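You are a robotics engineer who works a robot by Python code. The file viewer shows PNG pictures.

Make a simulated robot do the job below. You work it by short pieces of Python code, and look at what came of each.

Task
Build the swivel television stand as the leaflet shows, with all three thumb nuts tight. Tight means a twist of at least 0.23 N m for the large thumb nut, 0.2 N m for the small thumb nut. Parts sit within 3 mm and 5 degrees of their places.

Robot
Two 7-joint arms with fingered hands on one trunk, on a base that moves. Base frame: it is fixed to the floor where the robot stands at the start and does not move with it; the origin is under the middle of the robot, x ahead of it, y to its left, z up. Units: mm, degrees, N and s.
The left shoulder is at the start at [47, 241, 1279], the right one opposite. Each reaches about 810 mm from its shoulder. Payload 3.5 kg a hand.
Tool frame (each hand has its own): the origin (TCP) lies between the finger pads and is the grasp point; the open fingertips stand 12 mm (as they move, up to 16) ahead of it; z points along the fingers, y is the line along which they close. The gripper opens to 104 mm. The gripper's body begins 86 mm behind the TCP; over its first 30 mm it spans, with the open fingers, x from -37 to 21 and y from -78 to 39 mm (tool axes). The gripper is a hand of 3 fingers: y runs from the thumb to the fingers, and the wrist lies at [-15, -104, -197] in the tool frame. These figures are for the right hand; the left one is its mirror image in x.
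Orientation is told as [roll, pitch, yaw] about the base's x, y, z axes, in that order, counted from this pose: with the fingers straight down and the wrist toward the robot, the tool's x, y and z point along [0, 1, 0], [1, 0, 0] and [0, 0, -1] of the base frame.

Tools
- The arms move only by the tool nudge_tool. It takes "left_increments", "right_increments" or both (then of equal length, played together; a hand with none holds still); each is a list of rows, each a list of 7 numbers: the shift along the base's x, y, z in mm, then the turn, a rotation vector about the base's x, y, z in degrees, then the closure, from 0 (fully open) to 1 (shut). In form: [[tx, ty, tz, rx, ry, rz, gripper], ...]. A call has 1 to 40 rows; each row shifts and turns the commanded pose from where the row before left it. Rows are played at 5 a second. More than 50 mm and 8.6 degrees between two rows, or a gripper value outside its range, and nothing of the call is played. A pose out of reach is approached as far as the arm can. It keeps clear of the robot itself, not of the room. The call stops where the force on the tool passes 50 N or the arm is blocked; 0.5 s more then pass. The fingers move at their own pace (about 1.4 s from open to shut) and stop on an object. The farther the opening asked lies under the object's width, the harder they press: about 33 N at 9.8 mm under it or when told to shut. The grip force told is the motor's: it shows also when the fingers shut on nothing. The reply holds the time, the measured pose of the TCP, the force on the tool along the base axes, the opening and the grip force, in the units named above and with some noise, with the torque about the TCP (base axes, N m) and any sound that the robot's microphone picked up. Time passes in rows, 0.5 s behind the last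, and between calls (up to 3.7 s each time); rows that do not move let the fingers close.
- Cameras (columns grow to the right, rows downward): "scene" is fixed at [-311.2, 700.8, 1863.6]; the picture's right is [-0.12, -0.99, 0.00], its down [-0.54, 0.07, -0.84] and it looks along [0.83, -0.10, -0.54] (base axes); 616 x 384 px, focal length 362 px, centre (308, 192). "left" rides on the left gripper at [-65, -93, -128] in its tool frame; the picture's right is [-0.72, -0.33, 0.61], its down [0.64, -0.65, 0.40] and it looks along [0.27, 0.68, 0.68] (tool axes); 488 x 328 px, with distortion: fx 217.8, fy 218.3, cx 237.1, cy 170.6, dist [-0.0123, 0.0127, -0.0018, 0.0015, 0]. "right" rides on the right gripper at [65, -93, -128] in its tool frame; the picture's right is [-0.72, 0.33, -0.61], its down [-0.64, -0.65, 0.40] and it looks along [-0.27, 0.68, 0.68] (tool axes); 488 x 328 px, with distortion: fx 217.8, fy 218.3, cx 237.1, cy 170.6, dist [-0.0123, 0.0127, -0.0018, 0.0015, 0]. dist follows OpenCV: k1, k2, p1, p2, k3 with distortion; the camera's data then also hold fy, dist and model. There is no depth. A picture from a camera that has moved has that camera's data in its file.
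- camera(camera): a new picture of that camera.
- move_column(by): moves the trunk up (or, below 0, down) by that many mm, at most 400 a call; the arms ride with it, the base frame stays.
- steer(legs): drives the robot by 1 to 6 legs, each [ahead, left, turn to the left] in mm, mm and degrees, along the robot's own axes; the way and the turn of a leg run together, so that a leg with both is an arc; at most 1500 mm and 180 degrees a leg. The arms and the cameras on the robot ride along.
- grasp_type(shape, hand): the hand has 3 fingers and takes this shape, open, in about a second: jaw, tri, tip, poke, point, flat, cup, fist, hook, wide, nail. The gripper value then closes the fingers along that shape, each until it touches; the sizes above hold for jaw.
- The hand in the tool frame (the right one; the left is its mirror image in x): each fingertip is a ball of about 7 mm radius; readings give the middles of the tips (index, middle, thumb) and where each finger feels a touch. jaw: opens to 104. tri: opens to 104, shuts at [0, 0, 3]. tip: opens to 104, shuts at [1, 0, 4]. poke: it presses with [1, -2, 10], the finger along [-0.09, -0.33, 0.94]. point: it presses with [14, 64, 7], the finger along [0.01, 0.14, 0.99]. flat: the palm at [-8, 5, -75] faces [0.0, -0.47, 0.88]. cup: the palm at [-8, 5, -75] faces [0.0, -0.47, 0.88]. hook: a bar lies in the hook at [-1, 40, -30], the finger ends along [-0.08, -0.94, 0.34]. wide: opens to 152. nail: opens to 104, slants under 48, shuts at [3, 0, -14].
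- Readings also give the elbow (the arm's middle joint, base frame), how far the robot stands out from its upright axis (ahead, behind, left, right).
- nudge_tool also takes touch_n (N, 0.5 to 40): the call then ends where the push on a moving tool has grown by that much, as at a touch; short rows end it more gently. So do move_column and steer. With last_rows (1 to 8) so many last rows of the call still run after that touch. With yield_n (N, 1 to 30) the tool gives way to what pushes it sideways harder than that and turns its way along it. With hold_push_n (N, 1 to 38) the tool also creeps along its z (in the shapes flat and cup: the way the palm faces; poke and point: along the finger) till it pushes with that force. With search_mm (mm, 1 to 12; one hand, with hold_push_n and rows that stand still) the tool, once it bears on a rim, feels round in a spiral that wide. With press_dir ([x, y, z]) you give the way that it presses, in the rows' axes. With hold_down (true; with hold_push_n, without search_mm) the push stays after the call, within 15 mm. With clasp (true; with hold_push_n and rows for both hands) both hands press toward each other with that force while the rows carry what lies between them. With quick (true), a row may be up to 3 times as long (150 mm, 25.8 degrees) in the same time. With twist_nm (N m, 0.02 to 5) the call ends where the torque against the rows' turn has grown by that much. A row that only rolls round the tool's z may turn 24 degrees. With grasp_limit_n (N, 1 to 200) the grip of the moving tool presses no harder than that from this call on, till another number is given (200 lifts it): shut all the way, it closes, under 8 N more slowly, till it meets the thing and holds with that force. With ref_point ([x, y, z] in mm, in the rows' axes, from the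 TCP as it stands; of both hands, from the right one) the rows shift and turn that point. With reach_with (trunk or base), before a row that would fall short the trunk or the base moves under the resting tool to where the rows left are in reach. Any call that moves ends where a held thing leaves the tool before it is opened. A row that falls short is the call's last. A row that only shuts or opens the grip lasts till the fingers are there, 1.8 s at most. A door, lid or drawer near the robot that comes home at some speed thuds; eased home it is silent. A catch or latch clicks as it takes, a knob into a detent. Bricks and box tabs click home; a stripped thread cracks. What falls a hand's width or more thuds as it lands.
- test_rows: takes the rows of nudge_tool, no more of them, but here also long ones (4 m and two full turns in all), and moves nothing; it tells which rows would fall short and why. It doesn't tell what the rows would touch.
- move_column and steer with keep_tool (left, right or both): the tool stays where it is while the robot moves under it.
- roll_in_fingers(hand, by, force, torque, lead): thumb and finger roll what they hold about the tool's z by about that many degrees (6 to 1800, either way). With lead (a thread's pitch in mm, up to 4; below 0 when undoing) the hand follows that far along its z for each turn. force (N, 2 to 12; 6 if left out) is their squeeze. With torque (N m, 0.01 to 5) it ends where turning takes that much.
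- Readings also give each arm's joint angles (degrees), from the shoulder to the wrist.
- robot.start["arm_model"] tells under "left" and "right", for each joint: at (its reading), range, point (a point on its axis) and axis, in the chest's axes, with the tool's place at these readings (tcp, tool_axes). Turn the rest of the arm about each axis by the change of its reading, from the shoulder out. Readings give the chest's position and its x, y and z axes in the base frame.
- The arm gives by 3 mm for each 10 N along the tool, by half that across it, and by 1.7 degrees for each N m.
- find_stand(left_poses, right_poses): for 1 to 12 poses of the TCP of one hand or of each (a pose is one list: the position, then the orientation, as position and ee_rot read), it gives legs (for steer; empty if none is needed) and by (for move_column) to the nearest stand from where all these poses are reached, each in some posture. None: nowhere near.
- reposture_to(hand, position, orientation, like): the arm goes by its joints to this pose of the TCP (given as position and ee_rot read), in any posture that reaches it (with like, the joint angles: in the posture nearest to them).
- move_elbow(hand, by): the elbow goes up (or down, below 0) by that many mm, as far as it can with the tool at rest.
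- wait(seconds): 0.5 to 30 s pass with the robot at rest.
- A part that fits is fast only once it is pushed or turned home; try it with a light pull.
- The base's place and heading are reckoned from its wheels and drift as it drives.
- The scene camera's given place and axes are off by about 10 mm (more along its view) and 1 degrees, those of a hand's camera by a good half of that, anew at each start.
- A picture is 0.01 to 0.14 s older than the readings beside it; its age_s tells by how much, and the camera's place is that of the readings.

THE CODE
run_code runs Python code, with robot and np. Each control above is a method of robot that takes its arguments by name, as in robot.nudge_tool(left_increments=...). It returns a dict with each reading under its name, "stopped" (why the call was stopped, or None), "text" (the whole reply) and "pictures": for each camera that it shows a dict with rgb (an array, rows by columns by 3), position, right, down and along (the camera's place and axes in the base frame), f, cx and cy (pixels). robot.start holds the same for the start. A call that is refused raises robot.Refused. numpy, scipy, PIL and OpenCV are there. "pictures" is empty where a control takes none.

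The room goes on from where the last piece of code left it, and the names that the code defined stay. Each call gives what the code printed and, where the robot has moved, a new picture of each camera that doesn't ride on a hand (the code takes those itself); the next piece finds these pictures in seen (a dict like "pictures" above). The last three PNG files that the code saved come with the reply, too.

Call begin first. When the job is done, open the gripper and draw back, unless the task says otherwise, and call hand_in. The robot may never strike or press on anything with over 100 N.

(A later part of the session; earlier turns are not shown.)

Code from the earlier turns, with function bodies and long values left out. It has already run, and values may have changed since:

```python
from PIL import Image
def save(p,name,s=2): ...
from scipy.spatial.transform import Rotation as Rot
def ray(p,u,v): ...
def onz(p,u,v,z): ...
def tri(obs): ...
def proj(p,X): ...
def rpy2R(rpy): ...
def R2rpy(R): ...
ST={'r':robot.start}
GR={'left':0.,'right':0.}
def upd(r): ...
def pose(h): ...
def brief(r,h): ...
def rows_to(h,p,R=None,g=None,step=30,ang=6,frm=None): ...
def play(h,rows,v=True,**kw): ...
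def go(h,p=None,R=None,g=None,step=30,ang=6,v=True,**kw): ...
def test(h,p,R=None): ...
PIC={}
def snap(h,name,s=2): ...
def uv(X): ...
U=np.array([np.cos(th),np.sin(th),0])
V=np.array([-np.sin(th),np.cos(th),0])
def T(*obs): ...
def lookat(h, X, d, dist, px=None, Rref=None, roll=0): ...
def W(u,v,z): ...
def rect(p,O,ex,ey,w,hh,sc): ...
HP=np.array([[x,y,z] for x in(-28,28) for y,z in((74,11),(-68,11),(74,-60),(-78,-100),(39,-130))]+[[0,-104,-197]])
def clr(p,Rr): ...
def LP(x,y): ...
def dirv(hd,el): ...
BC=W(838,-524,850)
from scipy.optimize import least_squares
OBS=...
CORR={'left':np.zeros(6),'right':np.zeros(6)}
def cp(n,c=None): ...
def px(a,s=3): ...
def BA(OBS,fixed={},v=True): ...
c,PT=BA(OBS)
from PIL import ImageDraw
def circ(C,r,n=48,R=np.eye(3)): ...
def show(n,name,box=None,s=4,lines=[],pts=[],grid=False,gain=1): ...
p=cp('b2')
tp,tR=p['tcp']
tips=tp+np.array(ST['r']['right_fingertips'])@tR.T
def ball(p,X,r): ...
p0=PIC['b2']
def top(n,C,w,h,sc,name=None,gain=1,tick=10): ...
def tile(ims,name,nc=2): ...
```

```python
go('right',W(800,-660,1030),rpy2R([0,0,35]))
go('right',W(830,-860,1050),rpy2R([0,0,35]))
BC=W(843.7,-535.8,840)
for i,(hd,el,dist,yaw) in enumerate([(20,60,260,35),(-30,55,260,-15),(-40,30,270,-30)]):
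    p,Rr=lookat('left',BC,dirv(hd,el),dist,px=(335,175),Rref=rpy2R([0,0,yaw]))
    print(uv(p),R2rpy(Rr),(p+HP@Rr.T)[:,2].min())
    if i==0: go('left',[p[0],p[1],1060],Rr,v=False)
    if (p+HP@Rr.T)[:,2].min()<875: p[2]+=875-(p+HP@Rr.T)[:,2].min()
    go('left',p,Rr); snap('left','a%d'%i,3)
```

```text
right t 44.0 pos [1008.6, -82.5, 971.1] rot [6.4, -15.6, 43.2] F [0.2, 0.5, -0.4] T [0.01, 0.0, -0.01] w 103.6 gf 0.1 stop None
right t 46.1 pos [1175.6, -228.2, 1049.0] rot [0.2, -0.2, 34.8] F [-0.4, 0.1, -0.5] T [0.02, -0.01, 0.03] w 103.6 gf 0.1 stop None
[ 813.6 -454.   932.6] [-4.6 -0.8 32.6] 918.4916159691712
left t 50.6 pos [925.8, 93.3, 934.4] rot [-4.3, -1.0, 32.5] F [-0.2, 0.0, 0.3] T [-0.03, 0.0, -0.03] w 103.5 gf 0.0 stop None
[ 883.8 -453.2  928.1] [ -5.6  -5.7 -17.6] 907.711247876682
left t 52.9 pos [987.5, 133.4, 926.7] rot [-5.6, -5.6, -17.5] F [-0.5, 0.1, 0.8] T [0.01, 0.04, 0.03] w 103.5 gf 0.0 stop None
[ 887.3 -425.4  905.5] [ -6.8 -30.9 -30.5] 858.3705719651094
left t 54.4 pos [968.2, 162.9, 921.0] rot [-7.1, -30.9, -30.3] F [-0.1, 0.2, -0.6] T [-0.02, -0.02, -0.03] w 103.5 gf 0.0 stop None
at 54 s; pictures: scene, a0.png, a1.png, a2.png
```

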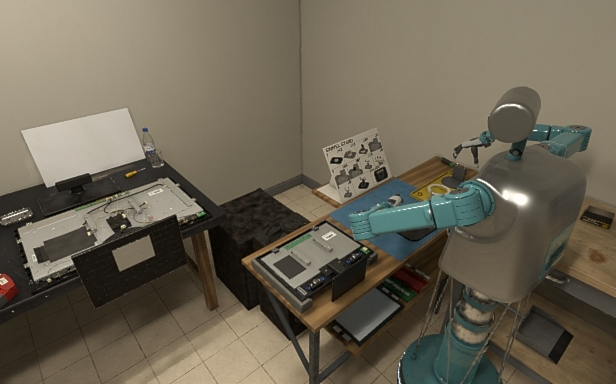

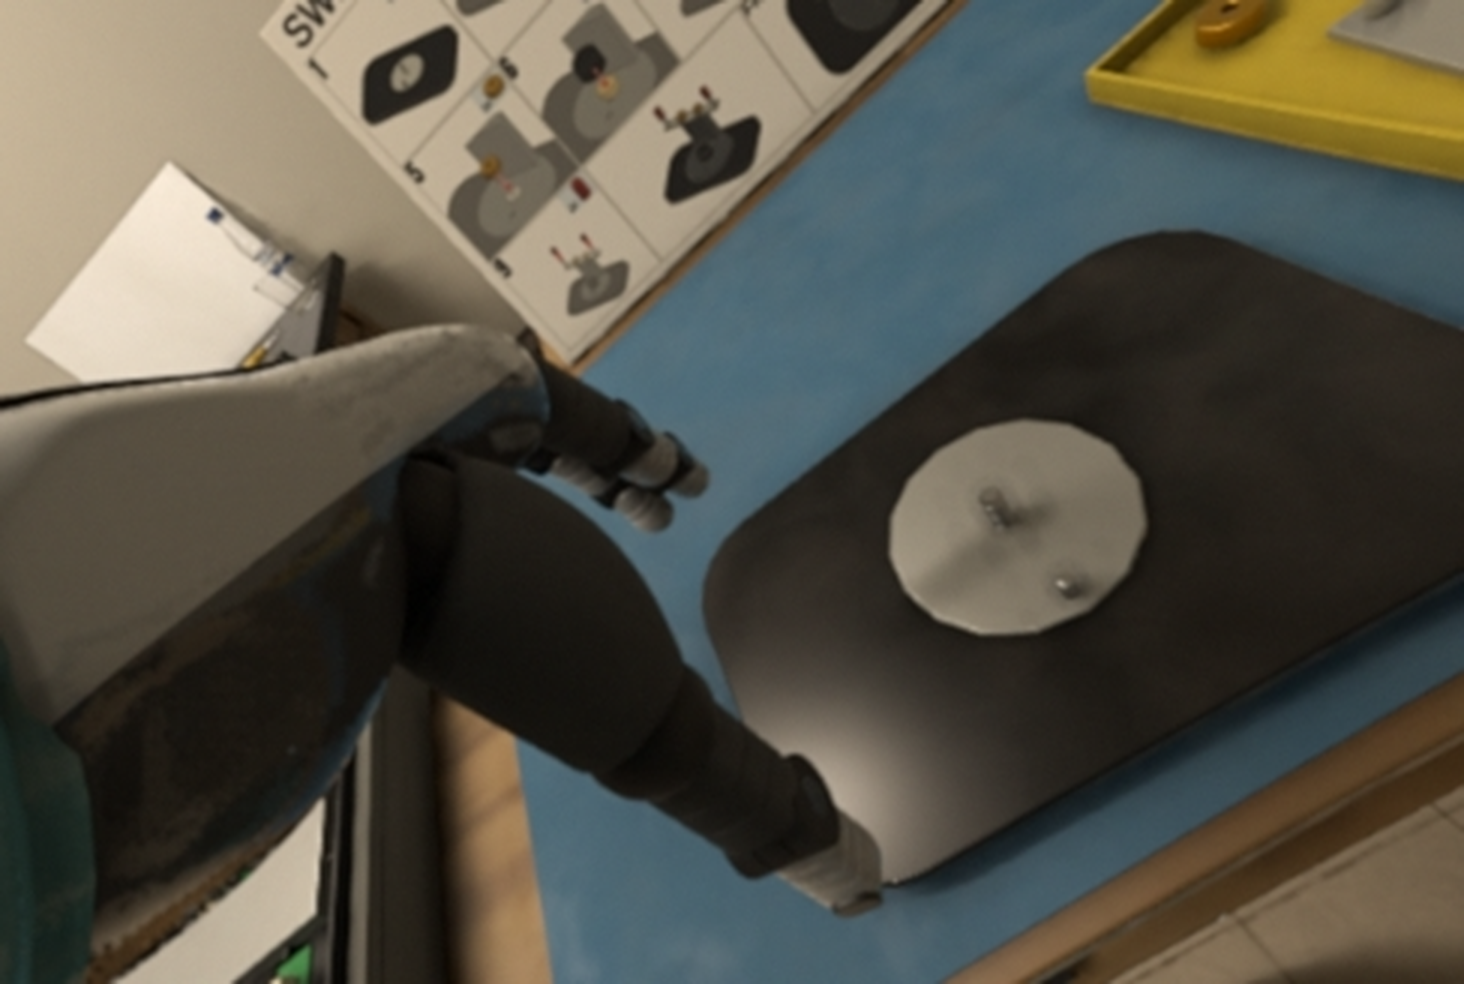

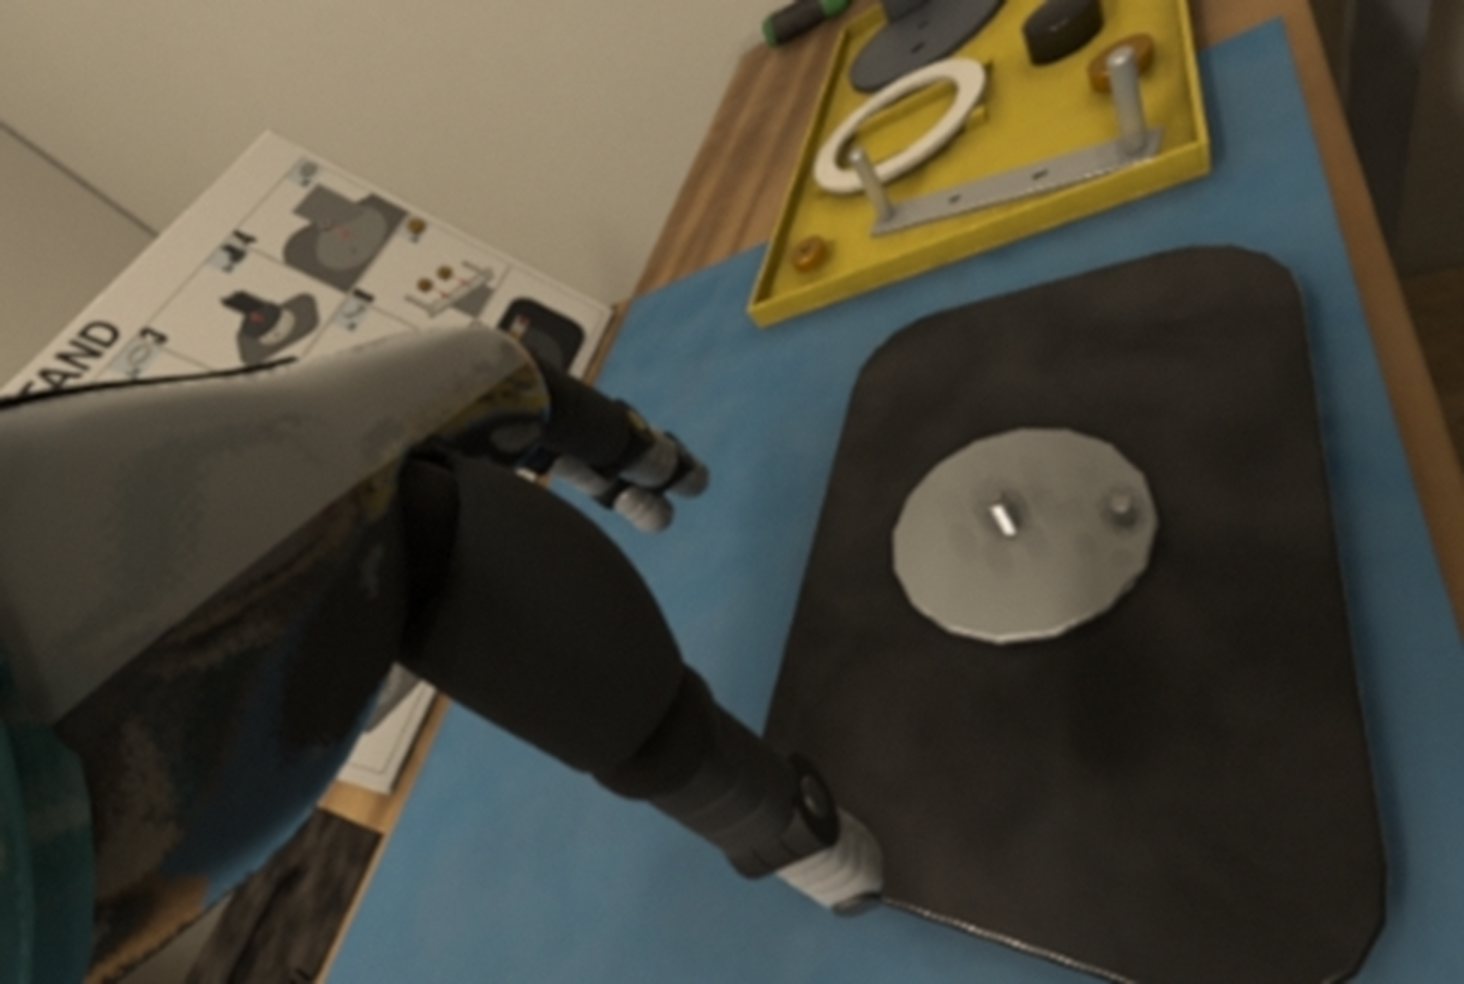

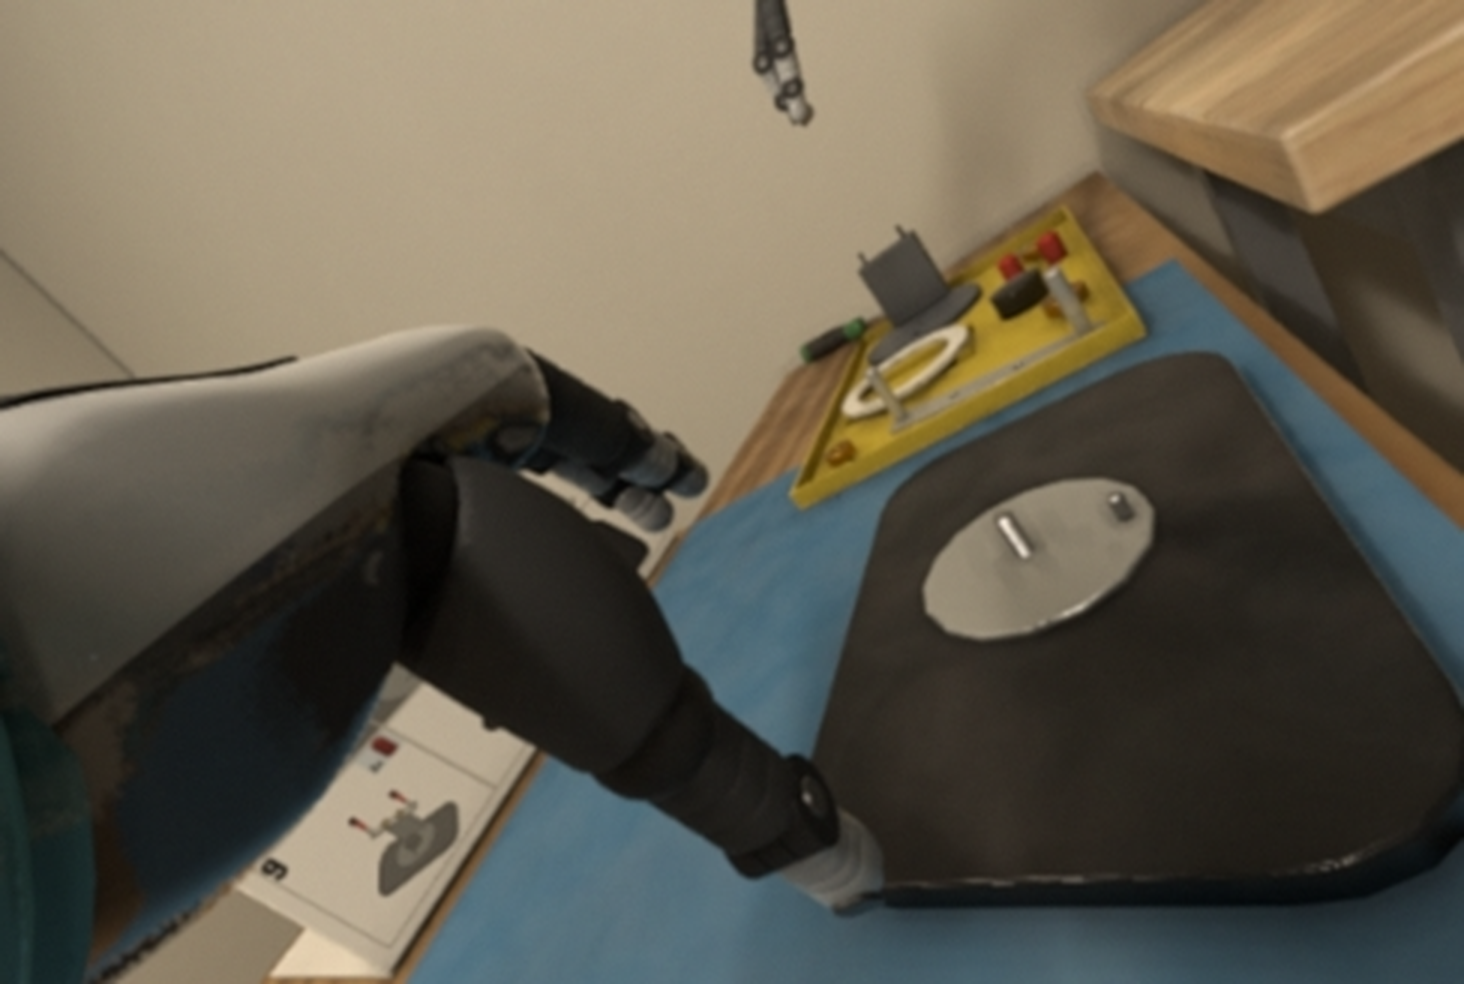

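```python
STD={'time_s','position','ee_rot','force','wrist_torque','grip_width','grip_force','shape','fingertips','joint angles','elbow','trunk travel left (down, up)','robot x, y, heading','stands out','chest position','chest axes'}
def brief(r,h):
    P_=np.array(r[h+'_position']);
    print(h,'t',r['time_s'],'uvz',uv(P_),'rot',r[h+'_ee_rot'],'F',r[h+'_force'],'T',r[h+'_wrist_torque'],'w',r[h+'_grip_width'],'gf',r[h+'_grip_force'],'stop',r['stopped'])
    for ln in r['text'].split('\n'):
        k=ln.split(':')[0].replace('left_','').replace('right_','')
        if k not in STD: print('   >',ln)
OBS['a0']=dict(stud=(992,497),pin=(1064,581),tfl=(1087,72),nutA=(1229,7),ltl=(262,33),lbl=(570,362),fab=(814,112),wb=(171,161),bc=(214,215))
OBS['a1']=dict(stud=(997,499),pin=(1121,501),tfl=(751,307),nutA=(809,250),post1=(857,155),post2=(1121,57),h1=(954,199),h2=(1040,174),nkp=(918,48),nkc=(924,24),mnr=(1282,17),mfr=(633,299),lbr=(615,309),lbl=(388,793))
OBS['a2']=dict(stud=(1005,517),pin=(1117,497),tfl=(790,493),nutA=(838,448),post1=(871,367),post2=(1051,270),mnr=(1176,261),lbl=(393,970),tnr=(1066,205),ns1=(861,255),ns2=(898,227),s1=(1008,259),s2=(1047,237))
OBS['t1'].update(ns1=(671,321),ns2=(706,382)); OBS['t2'].update(ns1=(864,547))
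def BA2(OBS):
    names=sorted({k for o in OBS.values() for k in o if sum(k in q for q in OBS.values())>1})
    X0=np.array([tri([(cp(n),*px(o[k])) for n,o in OBS.items() if k in o])[0] for k in names])
    def res(x):
        C={'left':x[:6],'right':x[6:12]};X=x[12:].reshape(-1,3);out=[np.r_[c[:3]/6*.4,c[3:]/.7*.4] for c in C.values()]
        for n,o in OBS.items():
            ks=[k for k in o if k in names]
            out.append((proj(cp(n,C[PIC[n]['hand']]),X[[names.index(k) for k in ks]])-np.array([px(o[k]) for k in ks])).ravel())
        return np.concatenate(out)
    s=least_squares(res,np.r_[CORR['left'],CORR['right'],X0.ravel()],loss='soft_l1',f_scale=.7)
    cov=np.linalg.inv(s.jac.T@s.jac)*np.mean(s.fun**2)*1.5
    print('corr',np.round(s.x[:12],2).tolist(),'sd',np.round(np.sqrt(np.diag(cov))[:12],2).tolist(),'rms',np.sqrt(np.mean(s.fun**2)),'max',abs(s.fun).max())
    return s.x[:6],s.x[6:12],dict(zip(names,s.x[12:].reshape(-1,3)))
CORR['left'],CORR['right'],PT=BA2(OBS)
for k,X in PT.items(): print(k,uv(X))
tile([top(n,W(843.5,-535.6,837.5),120,120,4) for n in ['b0','b1','b2','b3','a0','a1','a2']],'b',3)
```

```text
corr [-1.55, 2.35, 0.93, -0.24, -0.17, 0.05, -5.8, 0.18, 9.61, -0.22, 0.62, 0.08] sd [0.88, 0.84, 0.89, 0.11, 0.09, 0.09, 0.63, 0.66, 0.55, 0.08, 0.09, 0.06] rms 0.4706490765105392 max 1.6903905267476063
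bc [2393.1  132.9 1005. ]
fab [1201.5 -652.1  832.2]
h1 [ 887.2 -764.3  827.1]
h2 [ 842.1 -754.8  828. ]
lbl [1199.7 -393.1  823.6]
lbr [1198.4 -809.7  823.7]
ltl [1333.4 -396.3 1082.2]
mfl [1175.9 -274.7  822.9]
mfr [1181.  -820.1  819. ]
mnr [ 741.4 -818.5  818. ]
nkc [  931.8 -1010.7   830.2]
nkp [ 932.  -975.2  830.2]
ns1 [  955.  -1057.    917.8]
ns2 [  908.6 -1057.8   918.1]
nutA [ 980.  -761.3  836.4]
nutB [  813.9 -1014.5   827.7]
nutL [ 803.5 -819.7  837.4]
pin [ 808.9 -533.5  847.6]
post1 [ 928.7 -773.1  871.9]
post2 [ 799.8 -745.7  873.2]
s1 [ 833.5 -973.2  843. ]
s2 [ 798.9 -962.1  842.6]
stud [ 844.3 -535.3  855.7]
tfl [1012.5 -717.5  837.4]
tfr [ 1011.5 -1090.5   838.6]
tnr [  775.1 -1098.1   832.3]
wash [  822.4 -1072.9   816.8]
wb [2491.4  127.5 1105.1]
at 54 s; pictures: b.png
```

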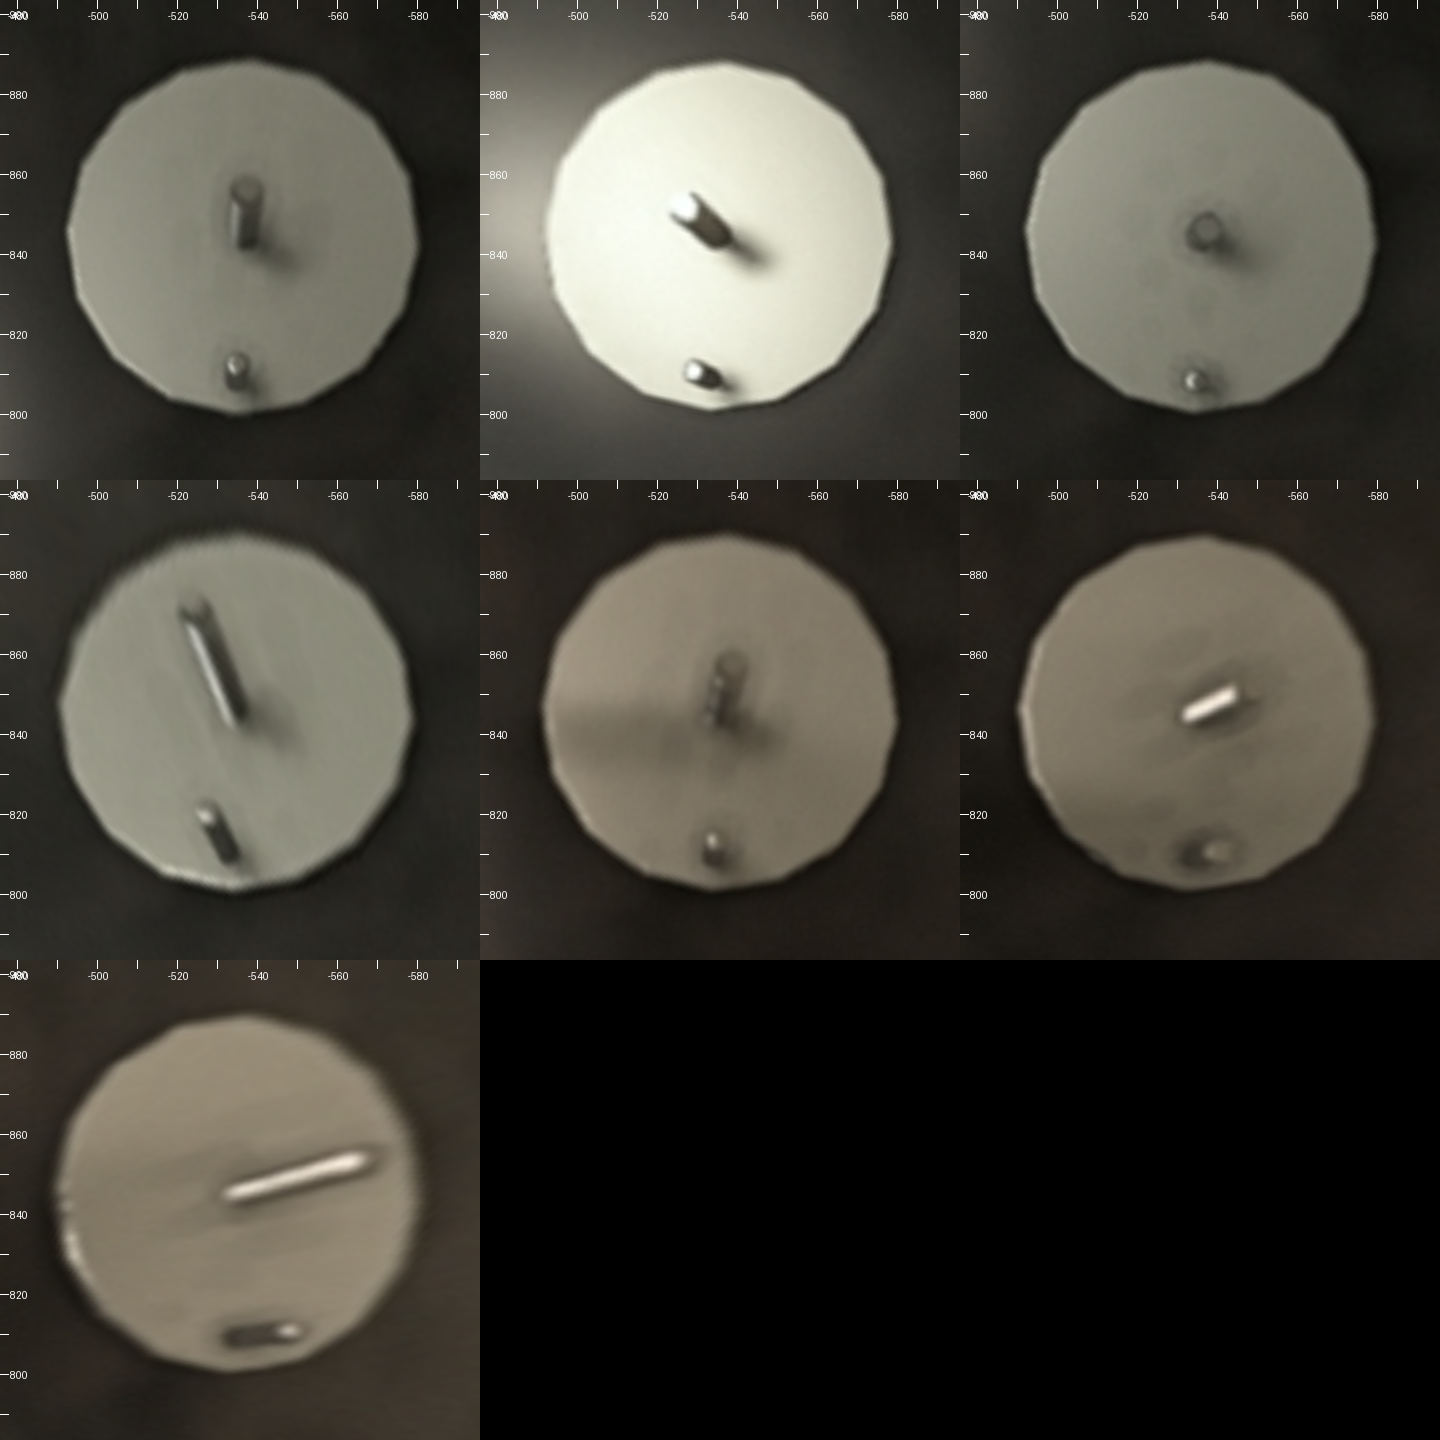

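```python
HUB=W(845,-535.6,837.5)
FT={}
for sh in ['wide','nail','tip','tri','jaw']:
    r=upd(robot.grasp_type(shape=sh,hand='right')); GR['right']=0; FT[sh]=[(0,r['right_grip_width'],r['right_fingertips'])]
    for g in ([.1,.2,.3,.5] if sh=='wide' else [.3,.5,.6,.7,.8,.9,1.0]):
        r=play('right',[[0,0,0,0,0,0,g]],v=False); FT[sh].append((g,r['right_grip_width'],r['right_fingertips']))
    print(sh); [print('  ',x) for x in FT[sh]]
play('right',[[0,0,0,0,0,0,0]]);
```

```text
wide
   (0, 150.2, [[5.5, 82.8, -14.1], [-10.4, 81.9, -11.2], [-0.8, -82.2, -14.1]])
   (0.1, 137.2, [[5.9, 73.8, -8.1], [-11.5, 74.0, -7.0], [0.3, -74.9, -7.2]])
   (0.2, 122.4, [[5.8, 64.6, -1.6], [-11.6, 67.8, -1.5], [-0.3, -66.1, -3.2]])
   (0.3, 105.1, [[5.9, 59.9, 1.5], [-11.8, 60.2, 4.0], [-0.3, -60.2, 0.7]])
   (0.5, 73.5, [[6.3, 44.5, 3.4], [-10.9, 45.7, 4.2], [0.0, -45.2, 3.4]])
nail
   (0, 97.7, [[-0.3, 59.0, 2.1], [-8.8, -3.3, -41.9], [0.3, -59.6, 0.7]])
   (0.3, 72.0, [[0.0, 39.3, 4.4], [-8.7, -3.7, -47.8], [-0.2, -40.9, 3.3]])
   (0.5, 52.4, [[-0.5, 32.8, -11.1], [-9.6, -3.6, -46.7], [0.9, -33.3, -12.2]])
   (0.6, 40.1, [[0.9, 25.4, -14.4], [-9.6, -3.6, -46.7], [0.8, -27.3, -15.5]])
   (0.7, 31.7, [[2.2, 22.7, -13.8], [-9.6, -3.6, -46.7], [2.4, -23.4, -15.0]])
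   (0.8, 20.1, [[2.6, 18.8, -13.3], [-9.6, -3.6, -46.7], [2.1, -17.8, -15.7]])
   (0.9, 10.5, [[4.5, 9.8, -14.8], [-8.8, -3.8, -48.2], [2.4, -10.9, -16.3]])
   (1.0, 0.0, [[5.5, 2.6, -14.5], [-8.2, -4.6, -48.6], [1.9, -6.1, -16.0]])
tip
   (0, 91.4, [[-1.0, 53.0, 4.1], [-8.7, -4.8, -47.3], [-0.7, -56.0, 3.1]])
   (0.3, 67.8, [[-0.4, 39.8, 4.0], [-8.7, -4.8, -47.3], [-0.1, -41.0, 2.8]])
   (0.5, 52.1, [[-0.4, 32.0, 4.0], [-8.5, -3.5, -46.2], [-1.2, -34.7, 3.0]])
   (0.6, 40.5, [[0.5, 27.2, 3.7], [-8.9, -3.9, -47.9], [-0.3, -28.9, 2.7]])
   (0.7, 32.1, [[0.0, 23.0, 3.7], [-8.9, -4.0, -46.8], [0.0, -23.1, 2.7]])
   (0.8, 21.4, [[-0.2, 14.8, 3.2], [-8.9, -4.0, -46.8], [-0.4, -16.5, 2.2]])
   (0.9, 10.5, [[0.6, 7.4, 2.9], [-9.7, -3.8, -47.8], [1.8, -10.6, 1.4]])
   (1.0, 0.0, [[2.7, 2.8, 4.7], [-9.7, -3.8, -47.8], [0.7, -6.0, 2.9]])
tri
   (0, 94.2, [[7.5, 55.6, 3.7], [-8.8, 49.6, 4.8], [0.6, -55.9, 2.2]])
   (0.3, 68.5, [[7.9, 43.1, 3.9], [-8.6, 43.1, 3.8], [-0.4, -41.7, 3.0]])
   (0.5, 50.8, [[7.9, 33.6, 4.2], [-8.7, 33.3, 4.0], [0.3, -32.8, 3.3]])
   (0.6, 41.3, [[7.5, 28.8, 4.6], [-9.3, 27.9, 4.2], [0.0, -29.5, 2.6]])
   (0.7, 29.9, [[8.3, 20.7, 2.6], [-9.2, 19.2, 1.7], [0.9, -17.6, 2.4]])
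   (0.8, 21.5, [[8.2, 15.5, 3.8], [-8.5, 15.7, 3.2], [0.2, -14.6, 1.8]])
   (0.9, 9.8, [[8.1, 8.1, 1.2], [-8.5, 7.3, 0.6], [0.9, -2.2, -0.9]])
   (1.0, 0.3, [[8.7, 4.3, 4.0], [-9.2, 4.5, 3.8], [0.6, -4.6, 1.9]])
jaw
   (0, 97.7, [[6.6, 48.0, 6.4], [-9.9, 52.1, 5.2], [0.0, -53.9, 4.1]])
   (0.3, 73.1, [[5.9, 42.7, 4.2], [-11.1, 44.1, 3.5], [-0.4, -44.4, 2.4]])
   (0.5, 42.3, [[5.4, 24.7, 2.9], [-10.8, 29.6, 3.4], [0.6, -21.8, 2.0]])
   (0.6, 38.9, [[5.9, 25.5, 3.9], [-10.7, 27.0, 3.7], [0.3, -26.4, 2.6]])
   (0.7, 32.3, [[5.5, 21.8, 4.0], [-10.6, 22.3, 3.7], [0.7, -23.5, 3.1]])
   (0.8, 21.7, [[5.7, 14.6, 2.9], [-11.2, 17.2, 3.1], [-0.4, -16.0, 1.8]])
   (0.9, 10.5, [[5.5, 11.8, 4.0], [-11.2, 12.3, 4.4], [0.5, -13.6, 1.8]])
   (1.0, 0.0, [[6.4, 2.5, 4.8], [-11.4, 0.5, 3.1], [-0.9, -4.1, 1.7]])
right t 100.8 uvz [ 831.9 -861.2 1049.1] rot [0.1, -0.3, 34.8] F [0.4, 0.1, 0.0] T [0.0, -0.03, -0.03] w 99.1 gf 0.0 stop None
   > left_mean force: [0.05, 0.0, -0.03]
   > right_mean force: [0.1, -0.09, 0.0]
   > right joints allow a turn about the tool's z of: [150.0, -180.0]
at 101 s; pictures: scene
```

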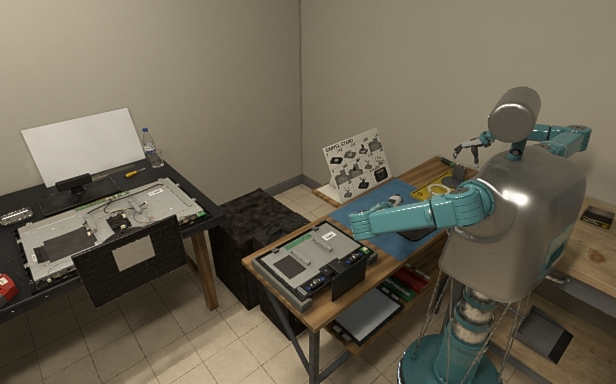

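```python
from scipy.ndimage import map_coordinates, gaussian_filter
def fitcirc(names,C,rs,signs,chan=lambda a:a[...,2],win=3,fixz=False,fixr=False,it=4,minG=4,mask=None,v=True):
    # rs radii, signs: +1 if the channel rises outward
    x=np.r_[C,rs].astype(float); ims={n:gaussian_filter(chan(PIC[n]['rgb'].astype(float)),.5) for n in names}; cams={n:cp(n) for n in names}
    a=np.linspace(0,2*np.pi,72,endpoint=False); e=np.stack([np.cos(a),np.sin(a),0*a],1); t=np.arange(-win,win+.01,.1)
    x0=x.copy()
    for _ in range(it):
        D=[]
        for n in names:
            p=cams[n]
            for j,sg in enumerate(signs):
                q=proj(p,x[:3]+e*x[3+j]); tg=np.roll(q,-1,0)-np.roll(q,1,0); nn=np.stack([tg[:,1],-tg[:,0]],1); nn/=np.linalg.norm(nn,axis=1)[:,None]
                nn*=np.sign(np.sum(nn*(q-q.mean(0)),1))[:,None]
                S_=q[:,None]+t[None,:,None]*nn[:,None]; f=lambda S:map_coordinates(ims[n],[S[...,1],S[...,0]],order=3,mode='nearest')
                g=sg*(f(S_+.5*nn[:,None])-f(S_-.5*nn[:,None])); k=g.argmax(1)
                ok=(g.max(1)>minG)&(k>0)&(k<len(t)-1)&(q[:,0]>3)&(q[:,0]<484)&(q[:,1]>3)&(q[:,1]<324)
                if mask is not None: ok&=mask(n,q,e)
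                if ok.sum(): D.append((n,j,e[ok],S_[np.arange(len(k)),k][ok],nn[ok]))
        def res(x):
            o=[np.sum((proj(cams[n],x[:3]+ee*x[3+j])-q)*nn,1) for n,j,ee,q,nn in D]
            if fixz: o.append([(x[2]-x0[2])*300])
            if fixr: o.append((x[3:]-x0[3:])*300)
            return np.concatenate(o)
        s=least_squares(res,x,loss='cauchy',f_scale=.5); x=s.x
    if v: print('circle',uv(x[:3]),'r',np.round(x[3:],2),'n',len(s.fun),'med',np.median(abs(s.fun)).round(2))
    return x
RG=W(936,-868.5,835)
go('left',W(850,-400,980),rpy2R([-6,-15,-25]),v=False)
for i,(hd,el,dist,yaw) in enumerate([(-25,45,250,-25),(35,65,260,20)]):
    p,Rr=lookat('right',RG,dirv(hd,el),dist,px=(150,175),Rref=rpy2R([0,0,yaw]))
    m=(p+HP@Rr.T)[:,2].min()
    if m<935: p[2]+=935-m
    go('right',p,Rr); snap('right','g%d'%i,3)
x=fitcirc(['t0','t1','t2','g0','g1','a1'],RG,[60,45],[-1,1])
x=fitcirc(['g0','g1'],RG,[60,45],[-1,1])
show('g0','a',(70,100,240,240),8,lines=[circ(x[:3],x[3]),circ(x[:3]-[0,0,4],x[3]),circ(x[:3]-[0,0,4],x[4])]);
```

```text
right t 104.4 uvz [ 850.4 -856.1  962.9] rot [-0.3, -14.9, -25.2] F [-0.2, -0.5, -0.3] T [-0.01, -0.01, 0.01] w 99.1 gf 0.1 stop None
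   > right joints allow a turn about the tool's z of: [70.0, -70.0]
right t 106.7 uvz [ 895.  -936.7  957.4] rot [5.7, 6.0, 23.6] F [0.7, -0.1, 0.0] T [-0.01, 0.0, 0.0] w 99.1 gf 0.1 stop None
   > right joints allow a turn about the tool's z of: [120.0, -50.0]
circle [ 935.4 -868.4  834.3] r [60.2 44.3] n 859 med 0.39
circle [ 933.9 -868.3  836.6] r [59.6 44. ] n 288 med 0.4
at 107 s; pictures: scene, g0.png, g1.png, a.png
```

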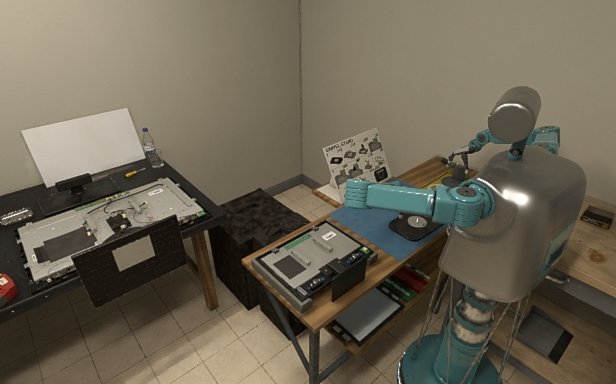

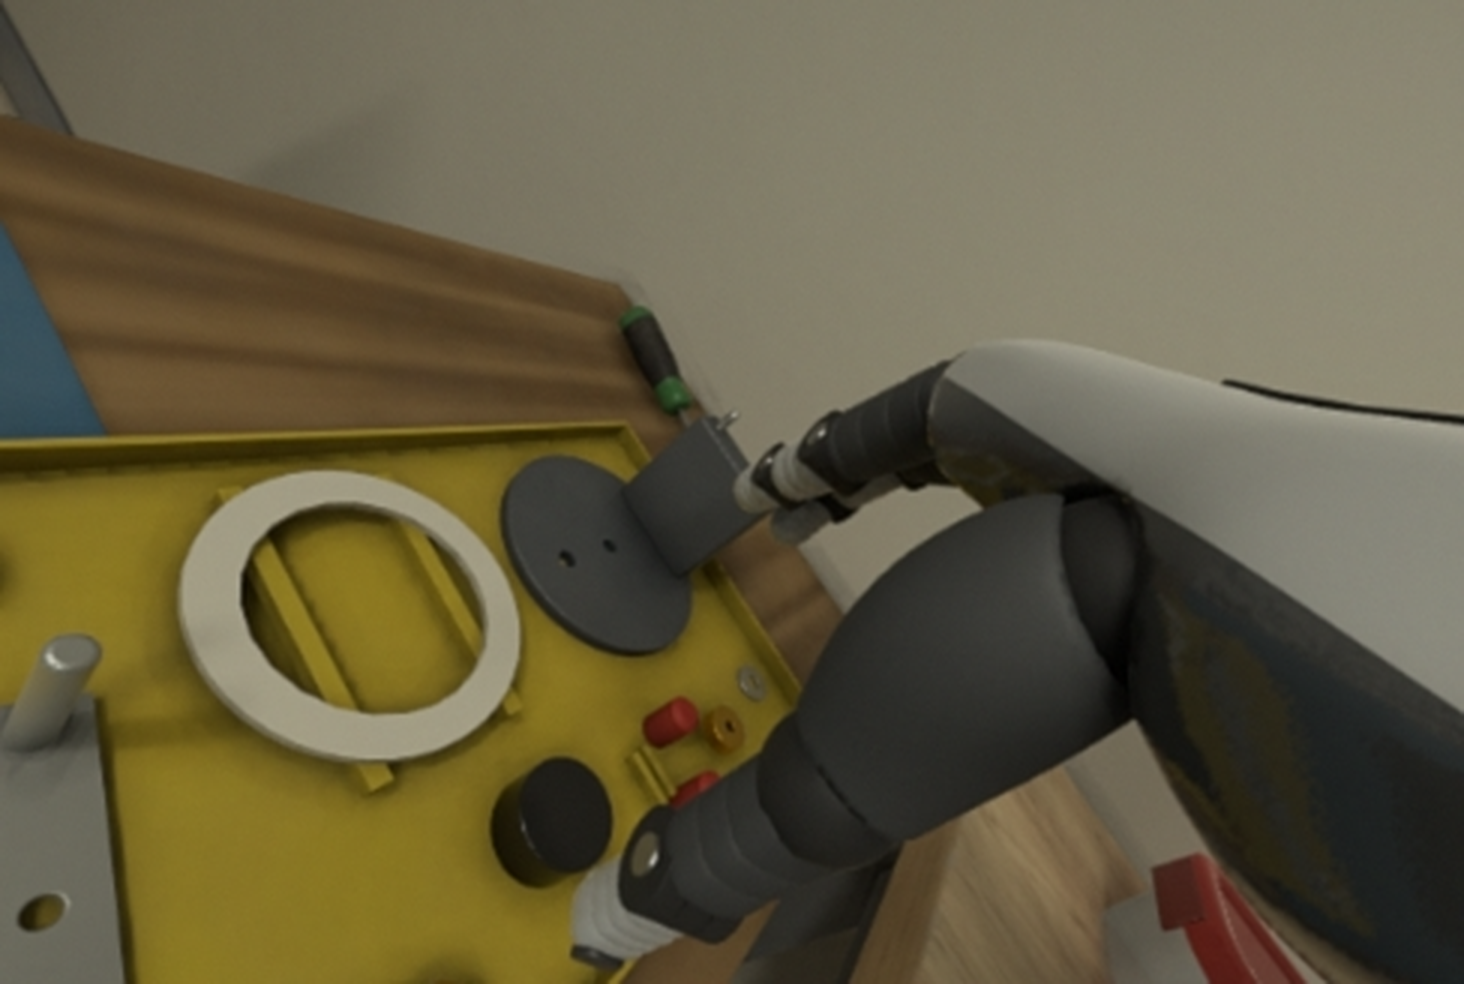

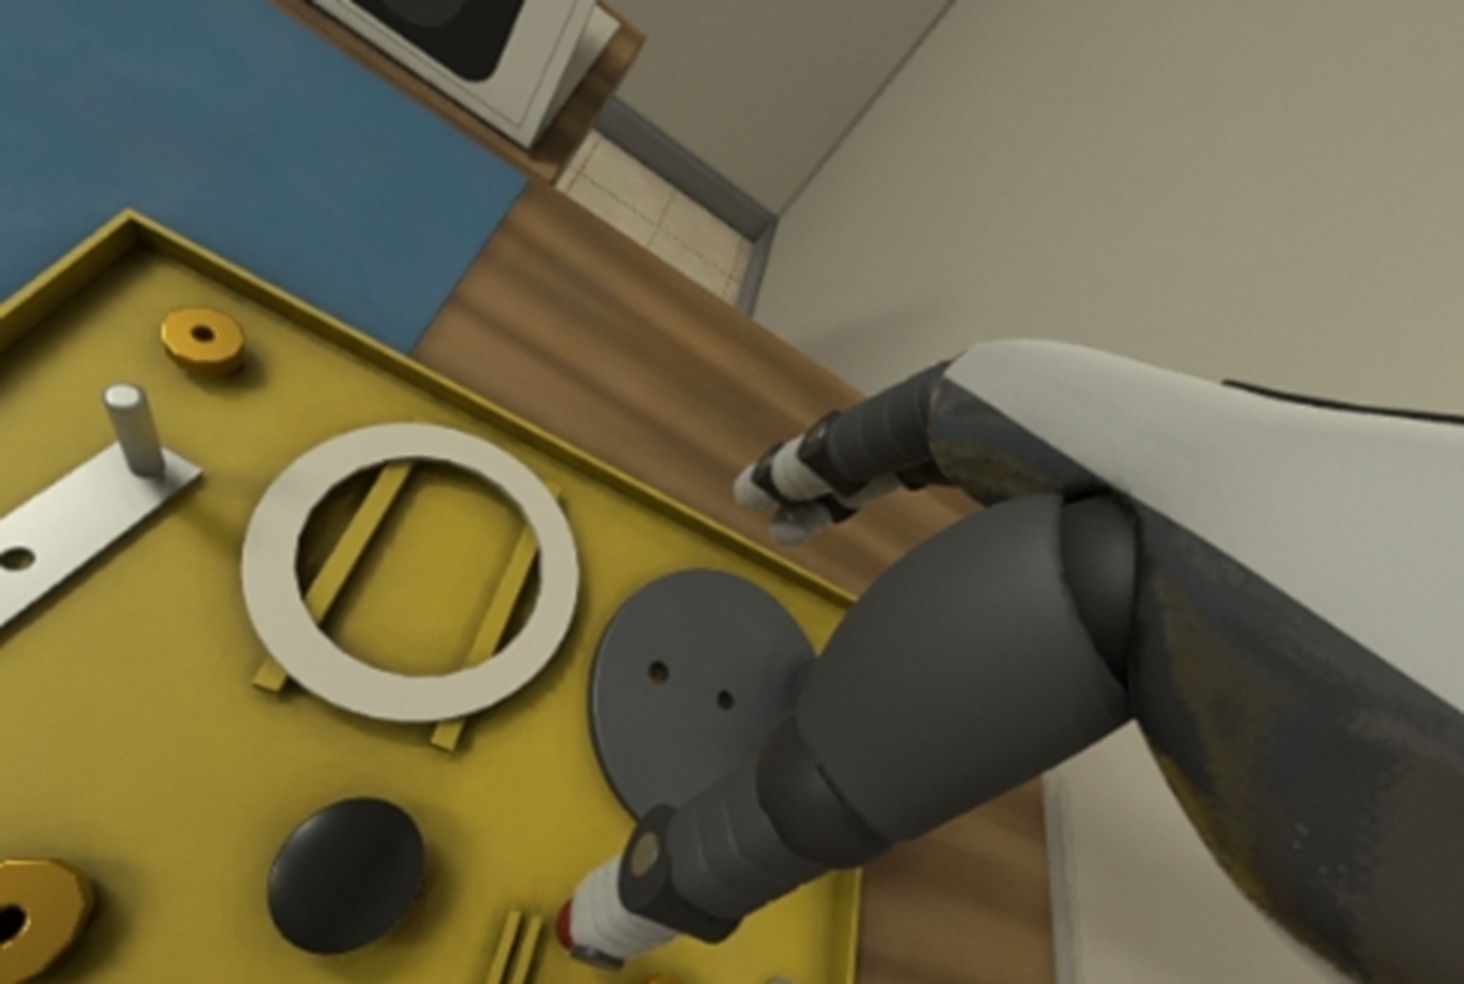

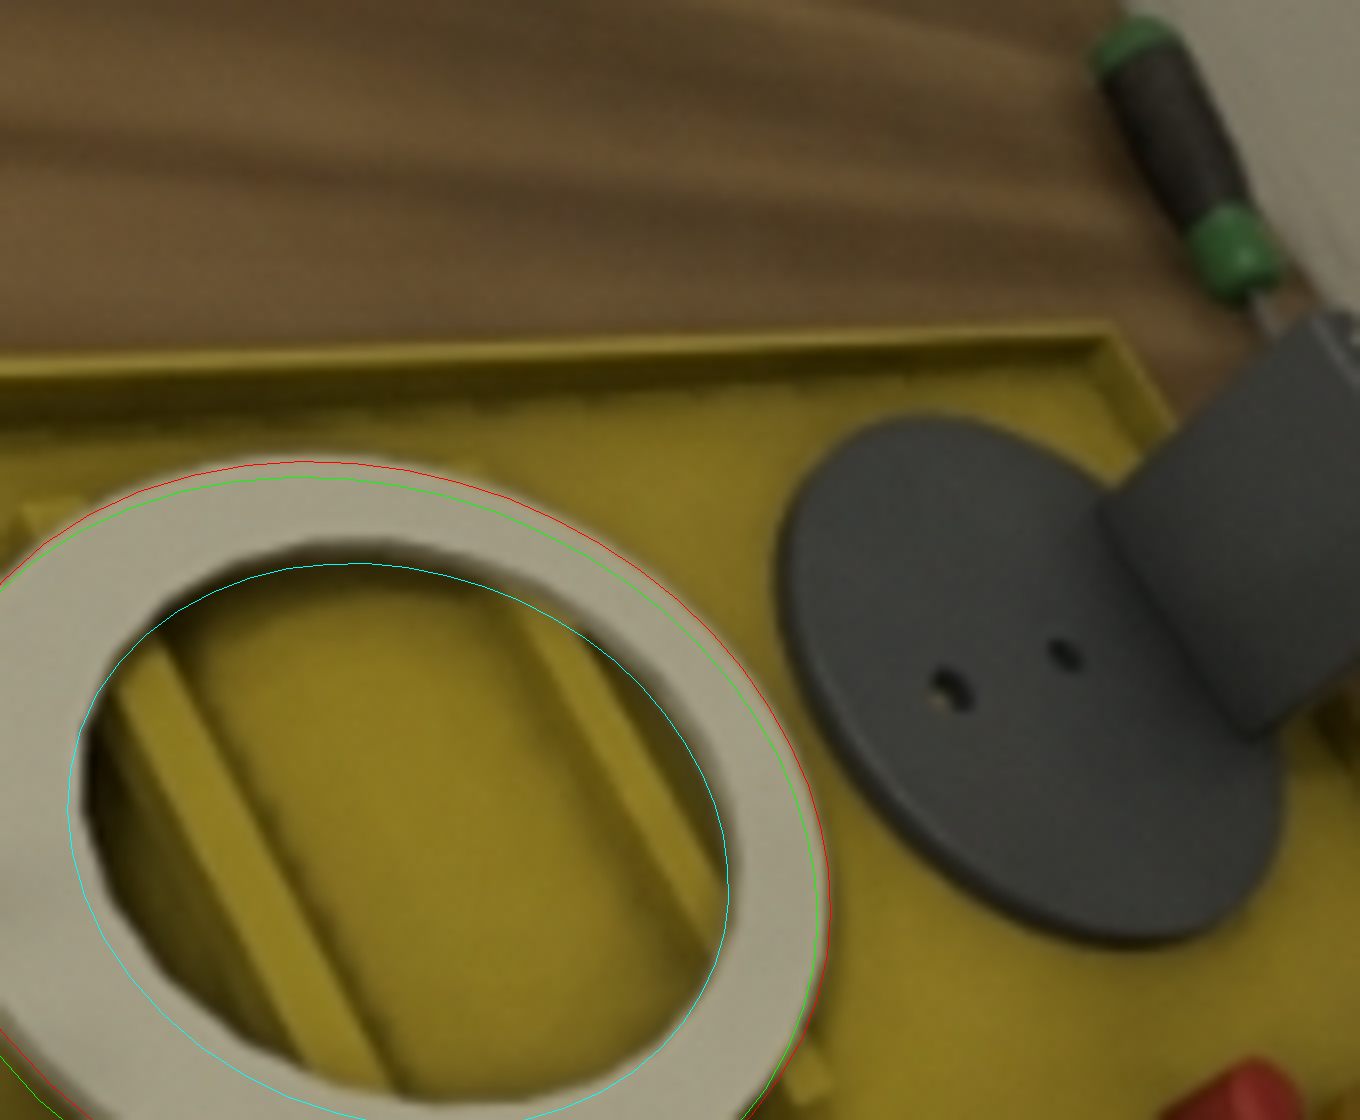

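```python
for i in range(5):
    r=upd(robot.wait(seconds=0.5)); p=snap('right','s%d'%i,0)
    print(r['right_position'],r['right_ee_rot'],np.round(p['position'],2).tolist(),np.round(p['along'],4).tolist(),p['age_s'])
    fitcirc(['s%d'%i],W(935,-868.4,835),[60,44.5],[-1,1],fixz=True)
for n in ['t0','t1','t2','g0','g1','a1']: fitcirc([n],W(935,-868.4,835),[60,44.5],[-1,1],fixz=True)
for n in ['b0','b1','b2','b3','a0','a1','a2']: fitcirc([n],HUB,[43.5],[-1],fixz=True)
```

```text
[1270.3, -253.9, 957.5] [5.4, 6.1, 23.5] [1177.9, -237.4, 1101.7] [0.6356, 0.0563, -0.77] 0.088
circle [ 934.8 -869.2  835. ] r [60.  44.5] n 145 med 0.1
[1270.4, -253.9, 957.5] [5.4, 6.1, 23.5] [1177.9, -237.3, 1101.7] [0.6358, 0.0561, -0.7698] 0.098
circle [ 934.8 -869.1  835. ] r [60.  44.5] n 145 med 0.1
[1270.4, -253.9, 957.5] [5.4, 6.1, 23.5] [1178.0, -237.4, 1101.7] [0.6357, 0.0561, -0.7699] 0.076
circle [ 934.8 -869.2  835. ] r [60.  44.5] n 145 med 0.11
[1270.3, -253.9, 957.5] [5.4, 6.1, 23.5] [1177.9, -237.4, 1101.7] [0.6357, 0.0561, -0.7699] 0.086
circle [ 934.8 -869.2  835. ] r [60.  44.5] n 145 med 0.1
[1270.3, -253.8, 957.5] [5.4, 6.1, 23.5] [1177.9, -237.3, 1101.7] [0.6357, 0.0561, -0.7699] 0.097
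circle [ 934.8 -869.2  835. ] r [60.  44.5] n 145 med 0.11
circle [ 935.7 -868.7  835. ] r [60.  44.3] n 145 med 0.1
circle [ 935.2 -867.3  835. ] r [59.8 44. ] n 145 med 0.1
circle [ 934.8 -868.4  835. ] r [60.2 44.4] n 145 med 0.11
circle [ 935.7 -869.9  835. ] r [59.7 44.2] n 145 med 0.11
circle [ 934.1 -868.3  835. ] r [60.  44.5] n 145 med 0.11
circle [ 935.6 -866.   835. ] r [60.2 43.1] n 143 med 0.21
circle [ 844.3 -536.1  837.5] r [43.5] n 73 med 0.2
circle [ 844.6 -535.1  837.5] r [42.8] n 73 med 0.18
circle [ 844.4 -535.7  837.5] r [43.3] n 73 med 0.2
circle [ 845.4 -534.5  837.5] r [43.5] n 73 med 0.2
circle [ 845.4 -535.4  837.5] r [43.8] n 73 med 0.1
circle [ 845.2 -534.6  837.5] r [43.8] n 73 med 0.2
circle [ 845.1 -534.5  837.5] r [44.2] n 73 med 0.2
at 109 s; pictures: scene
```

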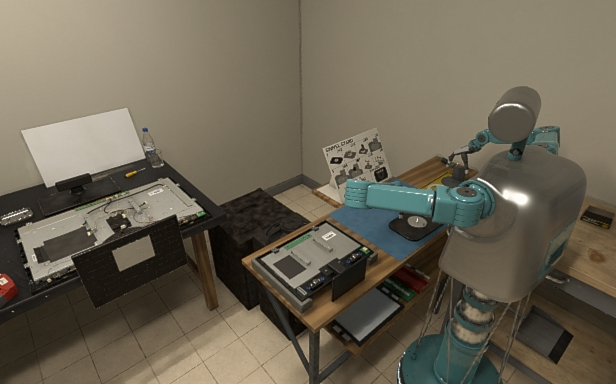

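```python
def snap(h,name,s=2,w=1.0):
    if w: upd(robot.wait(seconds=w))
    r=robot.camera(camera=h); p=dict(r['pictures'][h])
    if h!='scene': p['tcp']=pose(h); p['hand']=h; p['tips']=np.array(ST['r'][h+'_fingertips']); p['rd']=ST['r']
    PIC[name]=p
    if s: save(p,name+'.png',s)
    return p
def view(h,X,hd,el,dist,yaw,name,pxl=None,zmin=900,s=0,pitch=0):
    if pxl is None: pxl=(140,175) if h=='right' else (335,175)
    p,Rr=lookat(h,X,dirv(hd,el),dist,px=pxl,Rref=rpy2R([0,pitch,yaw]))
    m=(p+HP@Rr.T)[:,2].min()
    if m<zmin: p[2]+=zmin-m
    r=go(h,p,Rr,v=False)
    if np.linalg.norm(pose(h)[0]-p)>6: brief(r,h)
    return snap(h,name,s)
RG=W(935,-868.6,835)
view('right',RG,-20,50,270,-20,'c0',zmin=945)
view('right',RG,0,85,270,10,'c1',zmin=945,pxl=(110,120))
view('right',RG,60,60,270,55,'c2',zmin=945,pxl=(170,100))
go('right',W(820,-680,1000),rpy2R([0,0,45]),v=False)
view('right',HUB,90,60,220,70,'c3')
view('right',HUB,20,85,220,35,'c4',zmin=890)
view('right',HUB,55,40,250,45,'c5',pxl=(190,90))
view('right',HUB,10,60,220,10,'c6',pxl=(110,240))
view('right',HUB,35,58,200,35,'c7',pxl=(190,220),zmin=890)
go('right',W(830,-760,1030),rpy2R([0,0,35]),v=False)
view('left',HUB,20,60,220,35,'d0')
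view('left',HUB,-30,55,220,-15,'d1',pxl=(300,110))
view('left',HUB,-40,32,250,-30,'d2',zmin=875)
view('left',HUB,-10,80,230,0,'d3',pxl=(370,200))
go('left',W(850,-380,980),rpy2R([-6,-15,-25]),v=False)
tile([show(n,None,s=1) for n in ['c0','c1','c2','c3','c4','c5','c6','c7','d0','d1','d2','d3']],'a',3)
for n in ['c0','c1','c2','s4']: fitcirc([n],RG,[60,44.5],[-1,1],fixz=True)
for n in ['c3','c4','c5','c6','c7','d0','d1','d2','d3']: fitcirc([n],HUB,[43.5],[-1],fixz=True)
```

```text
circle [ 935.5 -869.8  835. ] r [59.8 44.2] n 145 med 0.11
circle [ 933.8 -869.9  835. ] r [60.1 44.6] n 145 med 0.1
circle [ 934.2 -870.4  835. ] r [59.9 44.4] n 145 med 0.11
circle [ 934.8 -869.2  835. ] r [60.  44.5] n 145 med 0.1
circle [ 845.6 -535.8  837.5] r [42.7] n 73 med 0.2
circle [ 843.9 -536.2  837.5] r [43.4] n 73 med 0.2
circle [ 843.3 -536.2  837.5] r [43.2] n 73 med 0.11
circle [ 844.9 -535.4  837.5] r [43.2] n 73 med 0.3
circle [ 846.1 -534.3  837.5] r [43.7] n 73 med 0.19
circle [ 845.4 -534.8  837.5] r [43.4] n 73 med 0.2
circle [ 844.9 -534.1  837.5] r [43.6] n 73 med 0.11
circle [ 844.  -534.4  837.5] r [43.7] n 73 med 0.2
circle [ 845.4 -534.2  837.5] r [43.7] n 73 med 0.21
at 152 s; pictures: scene, a.png
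```

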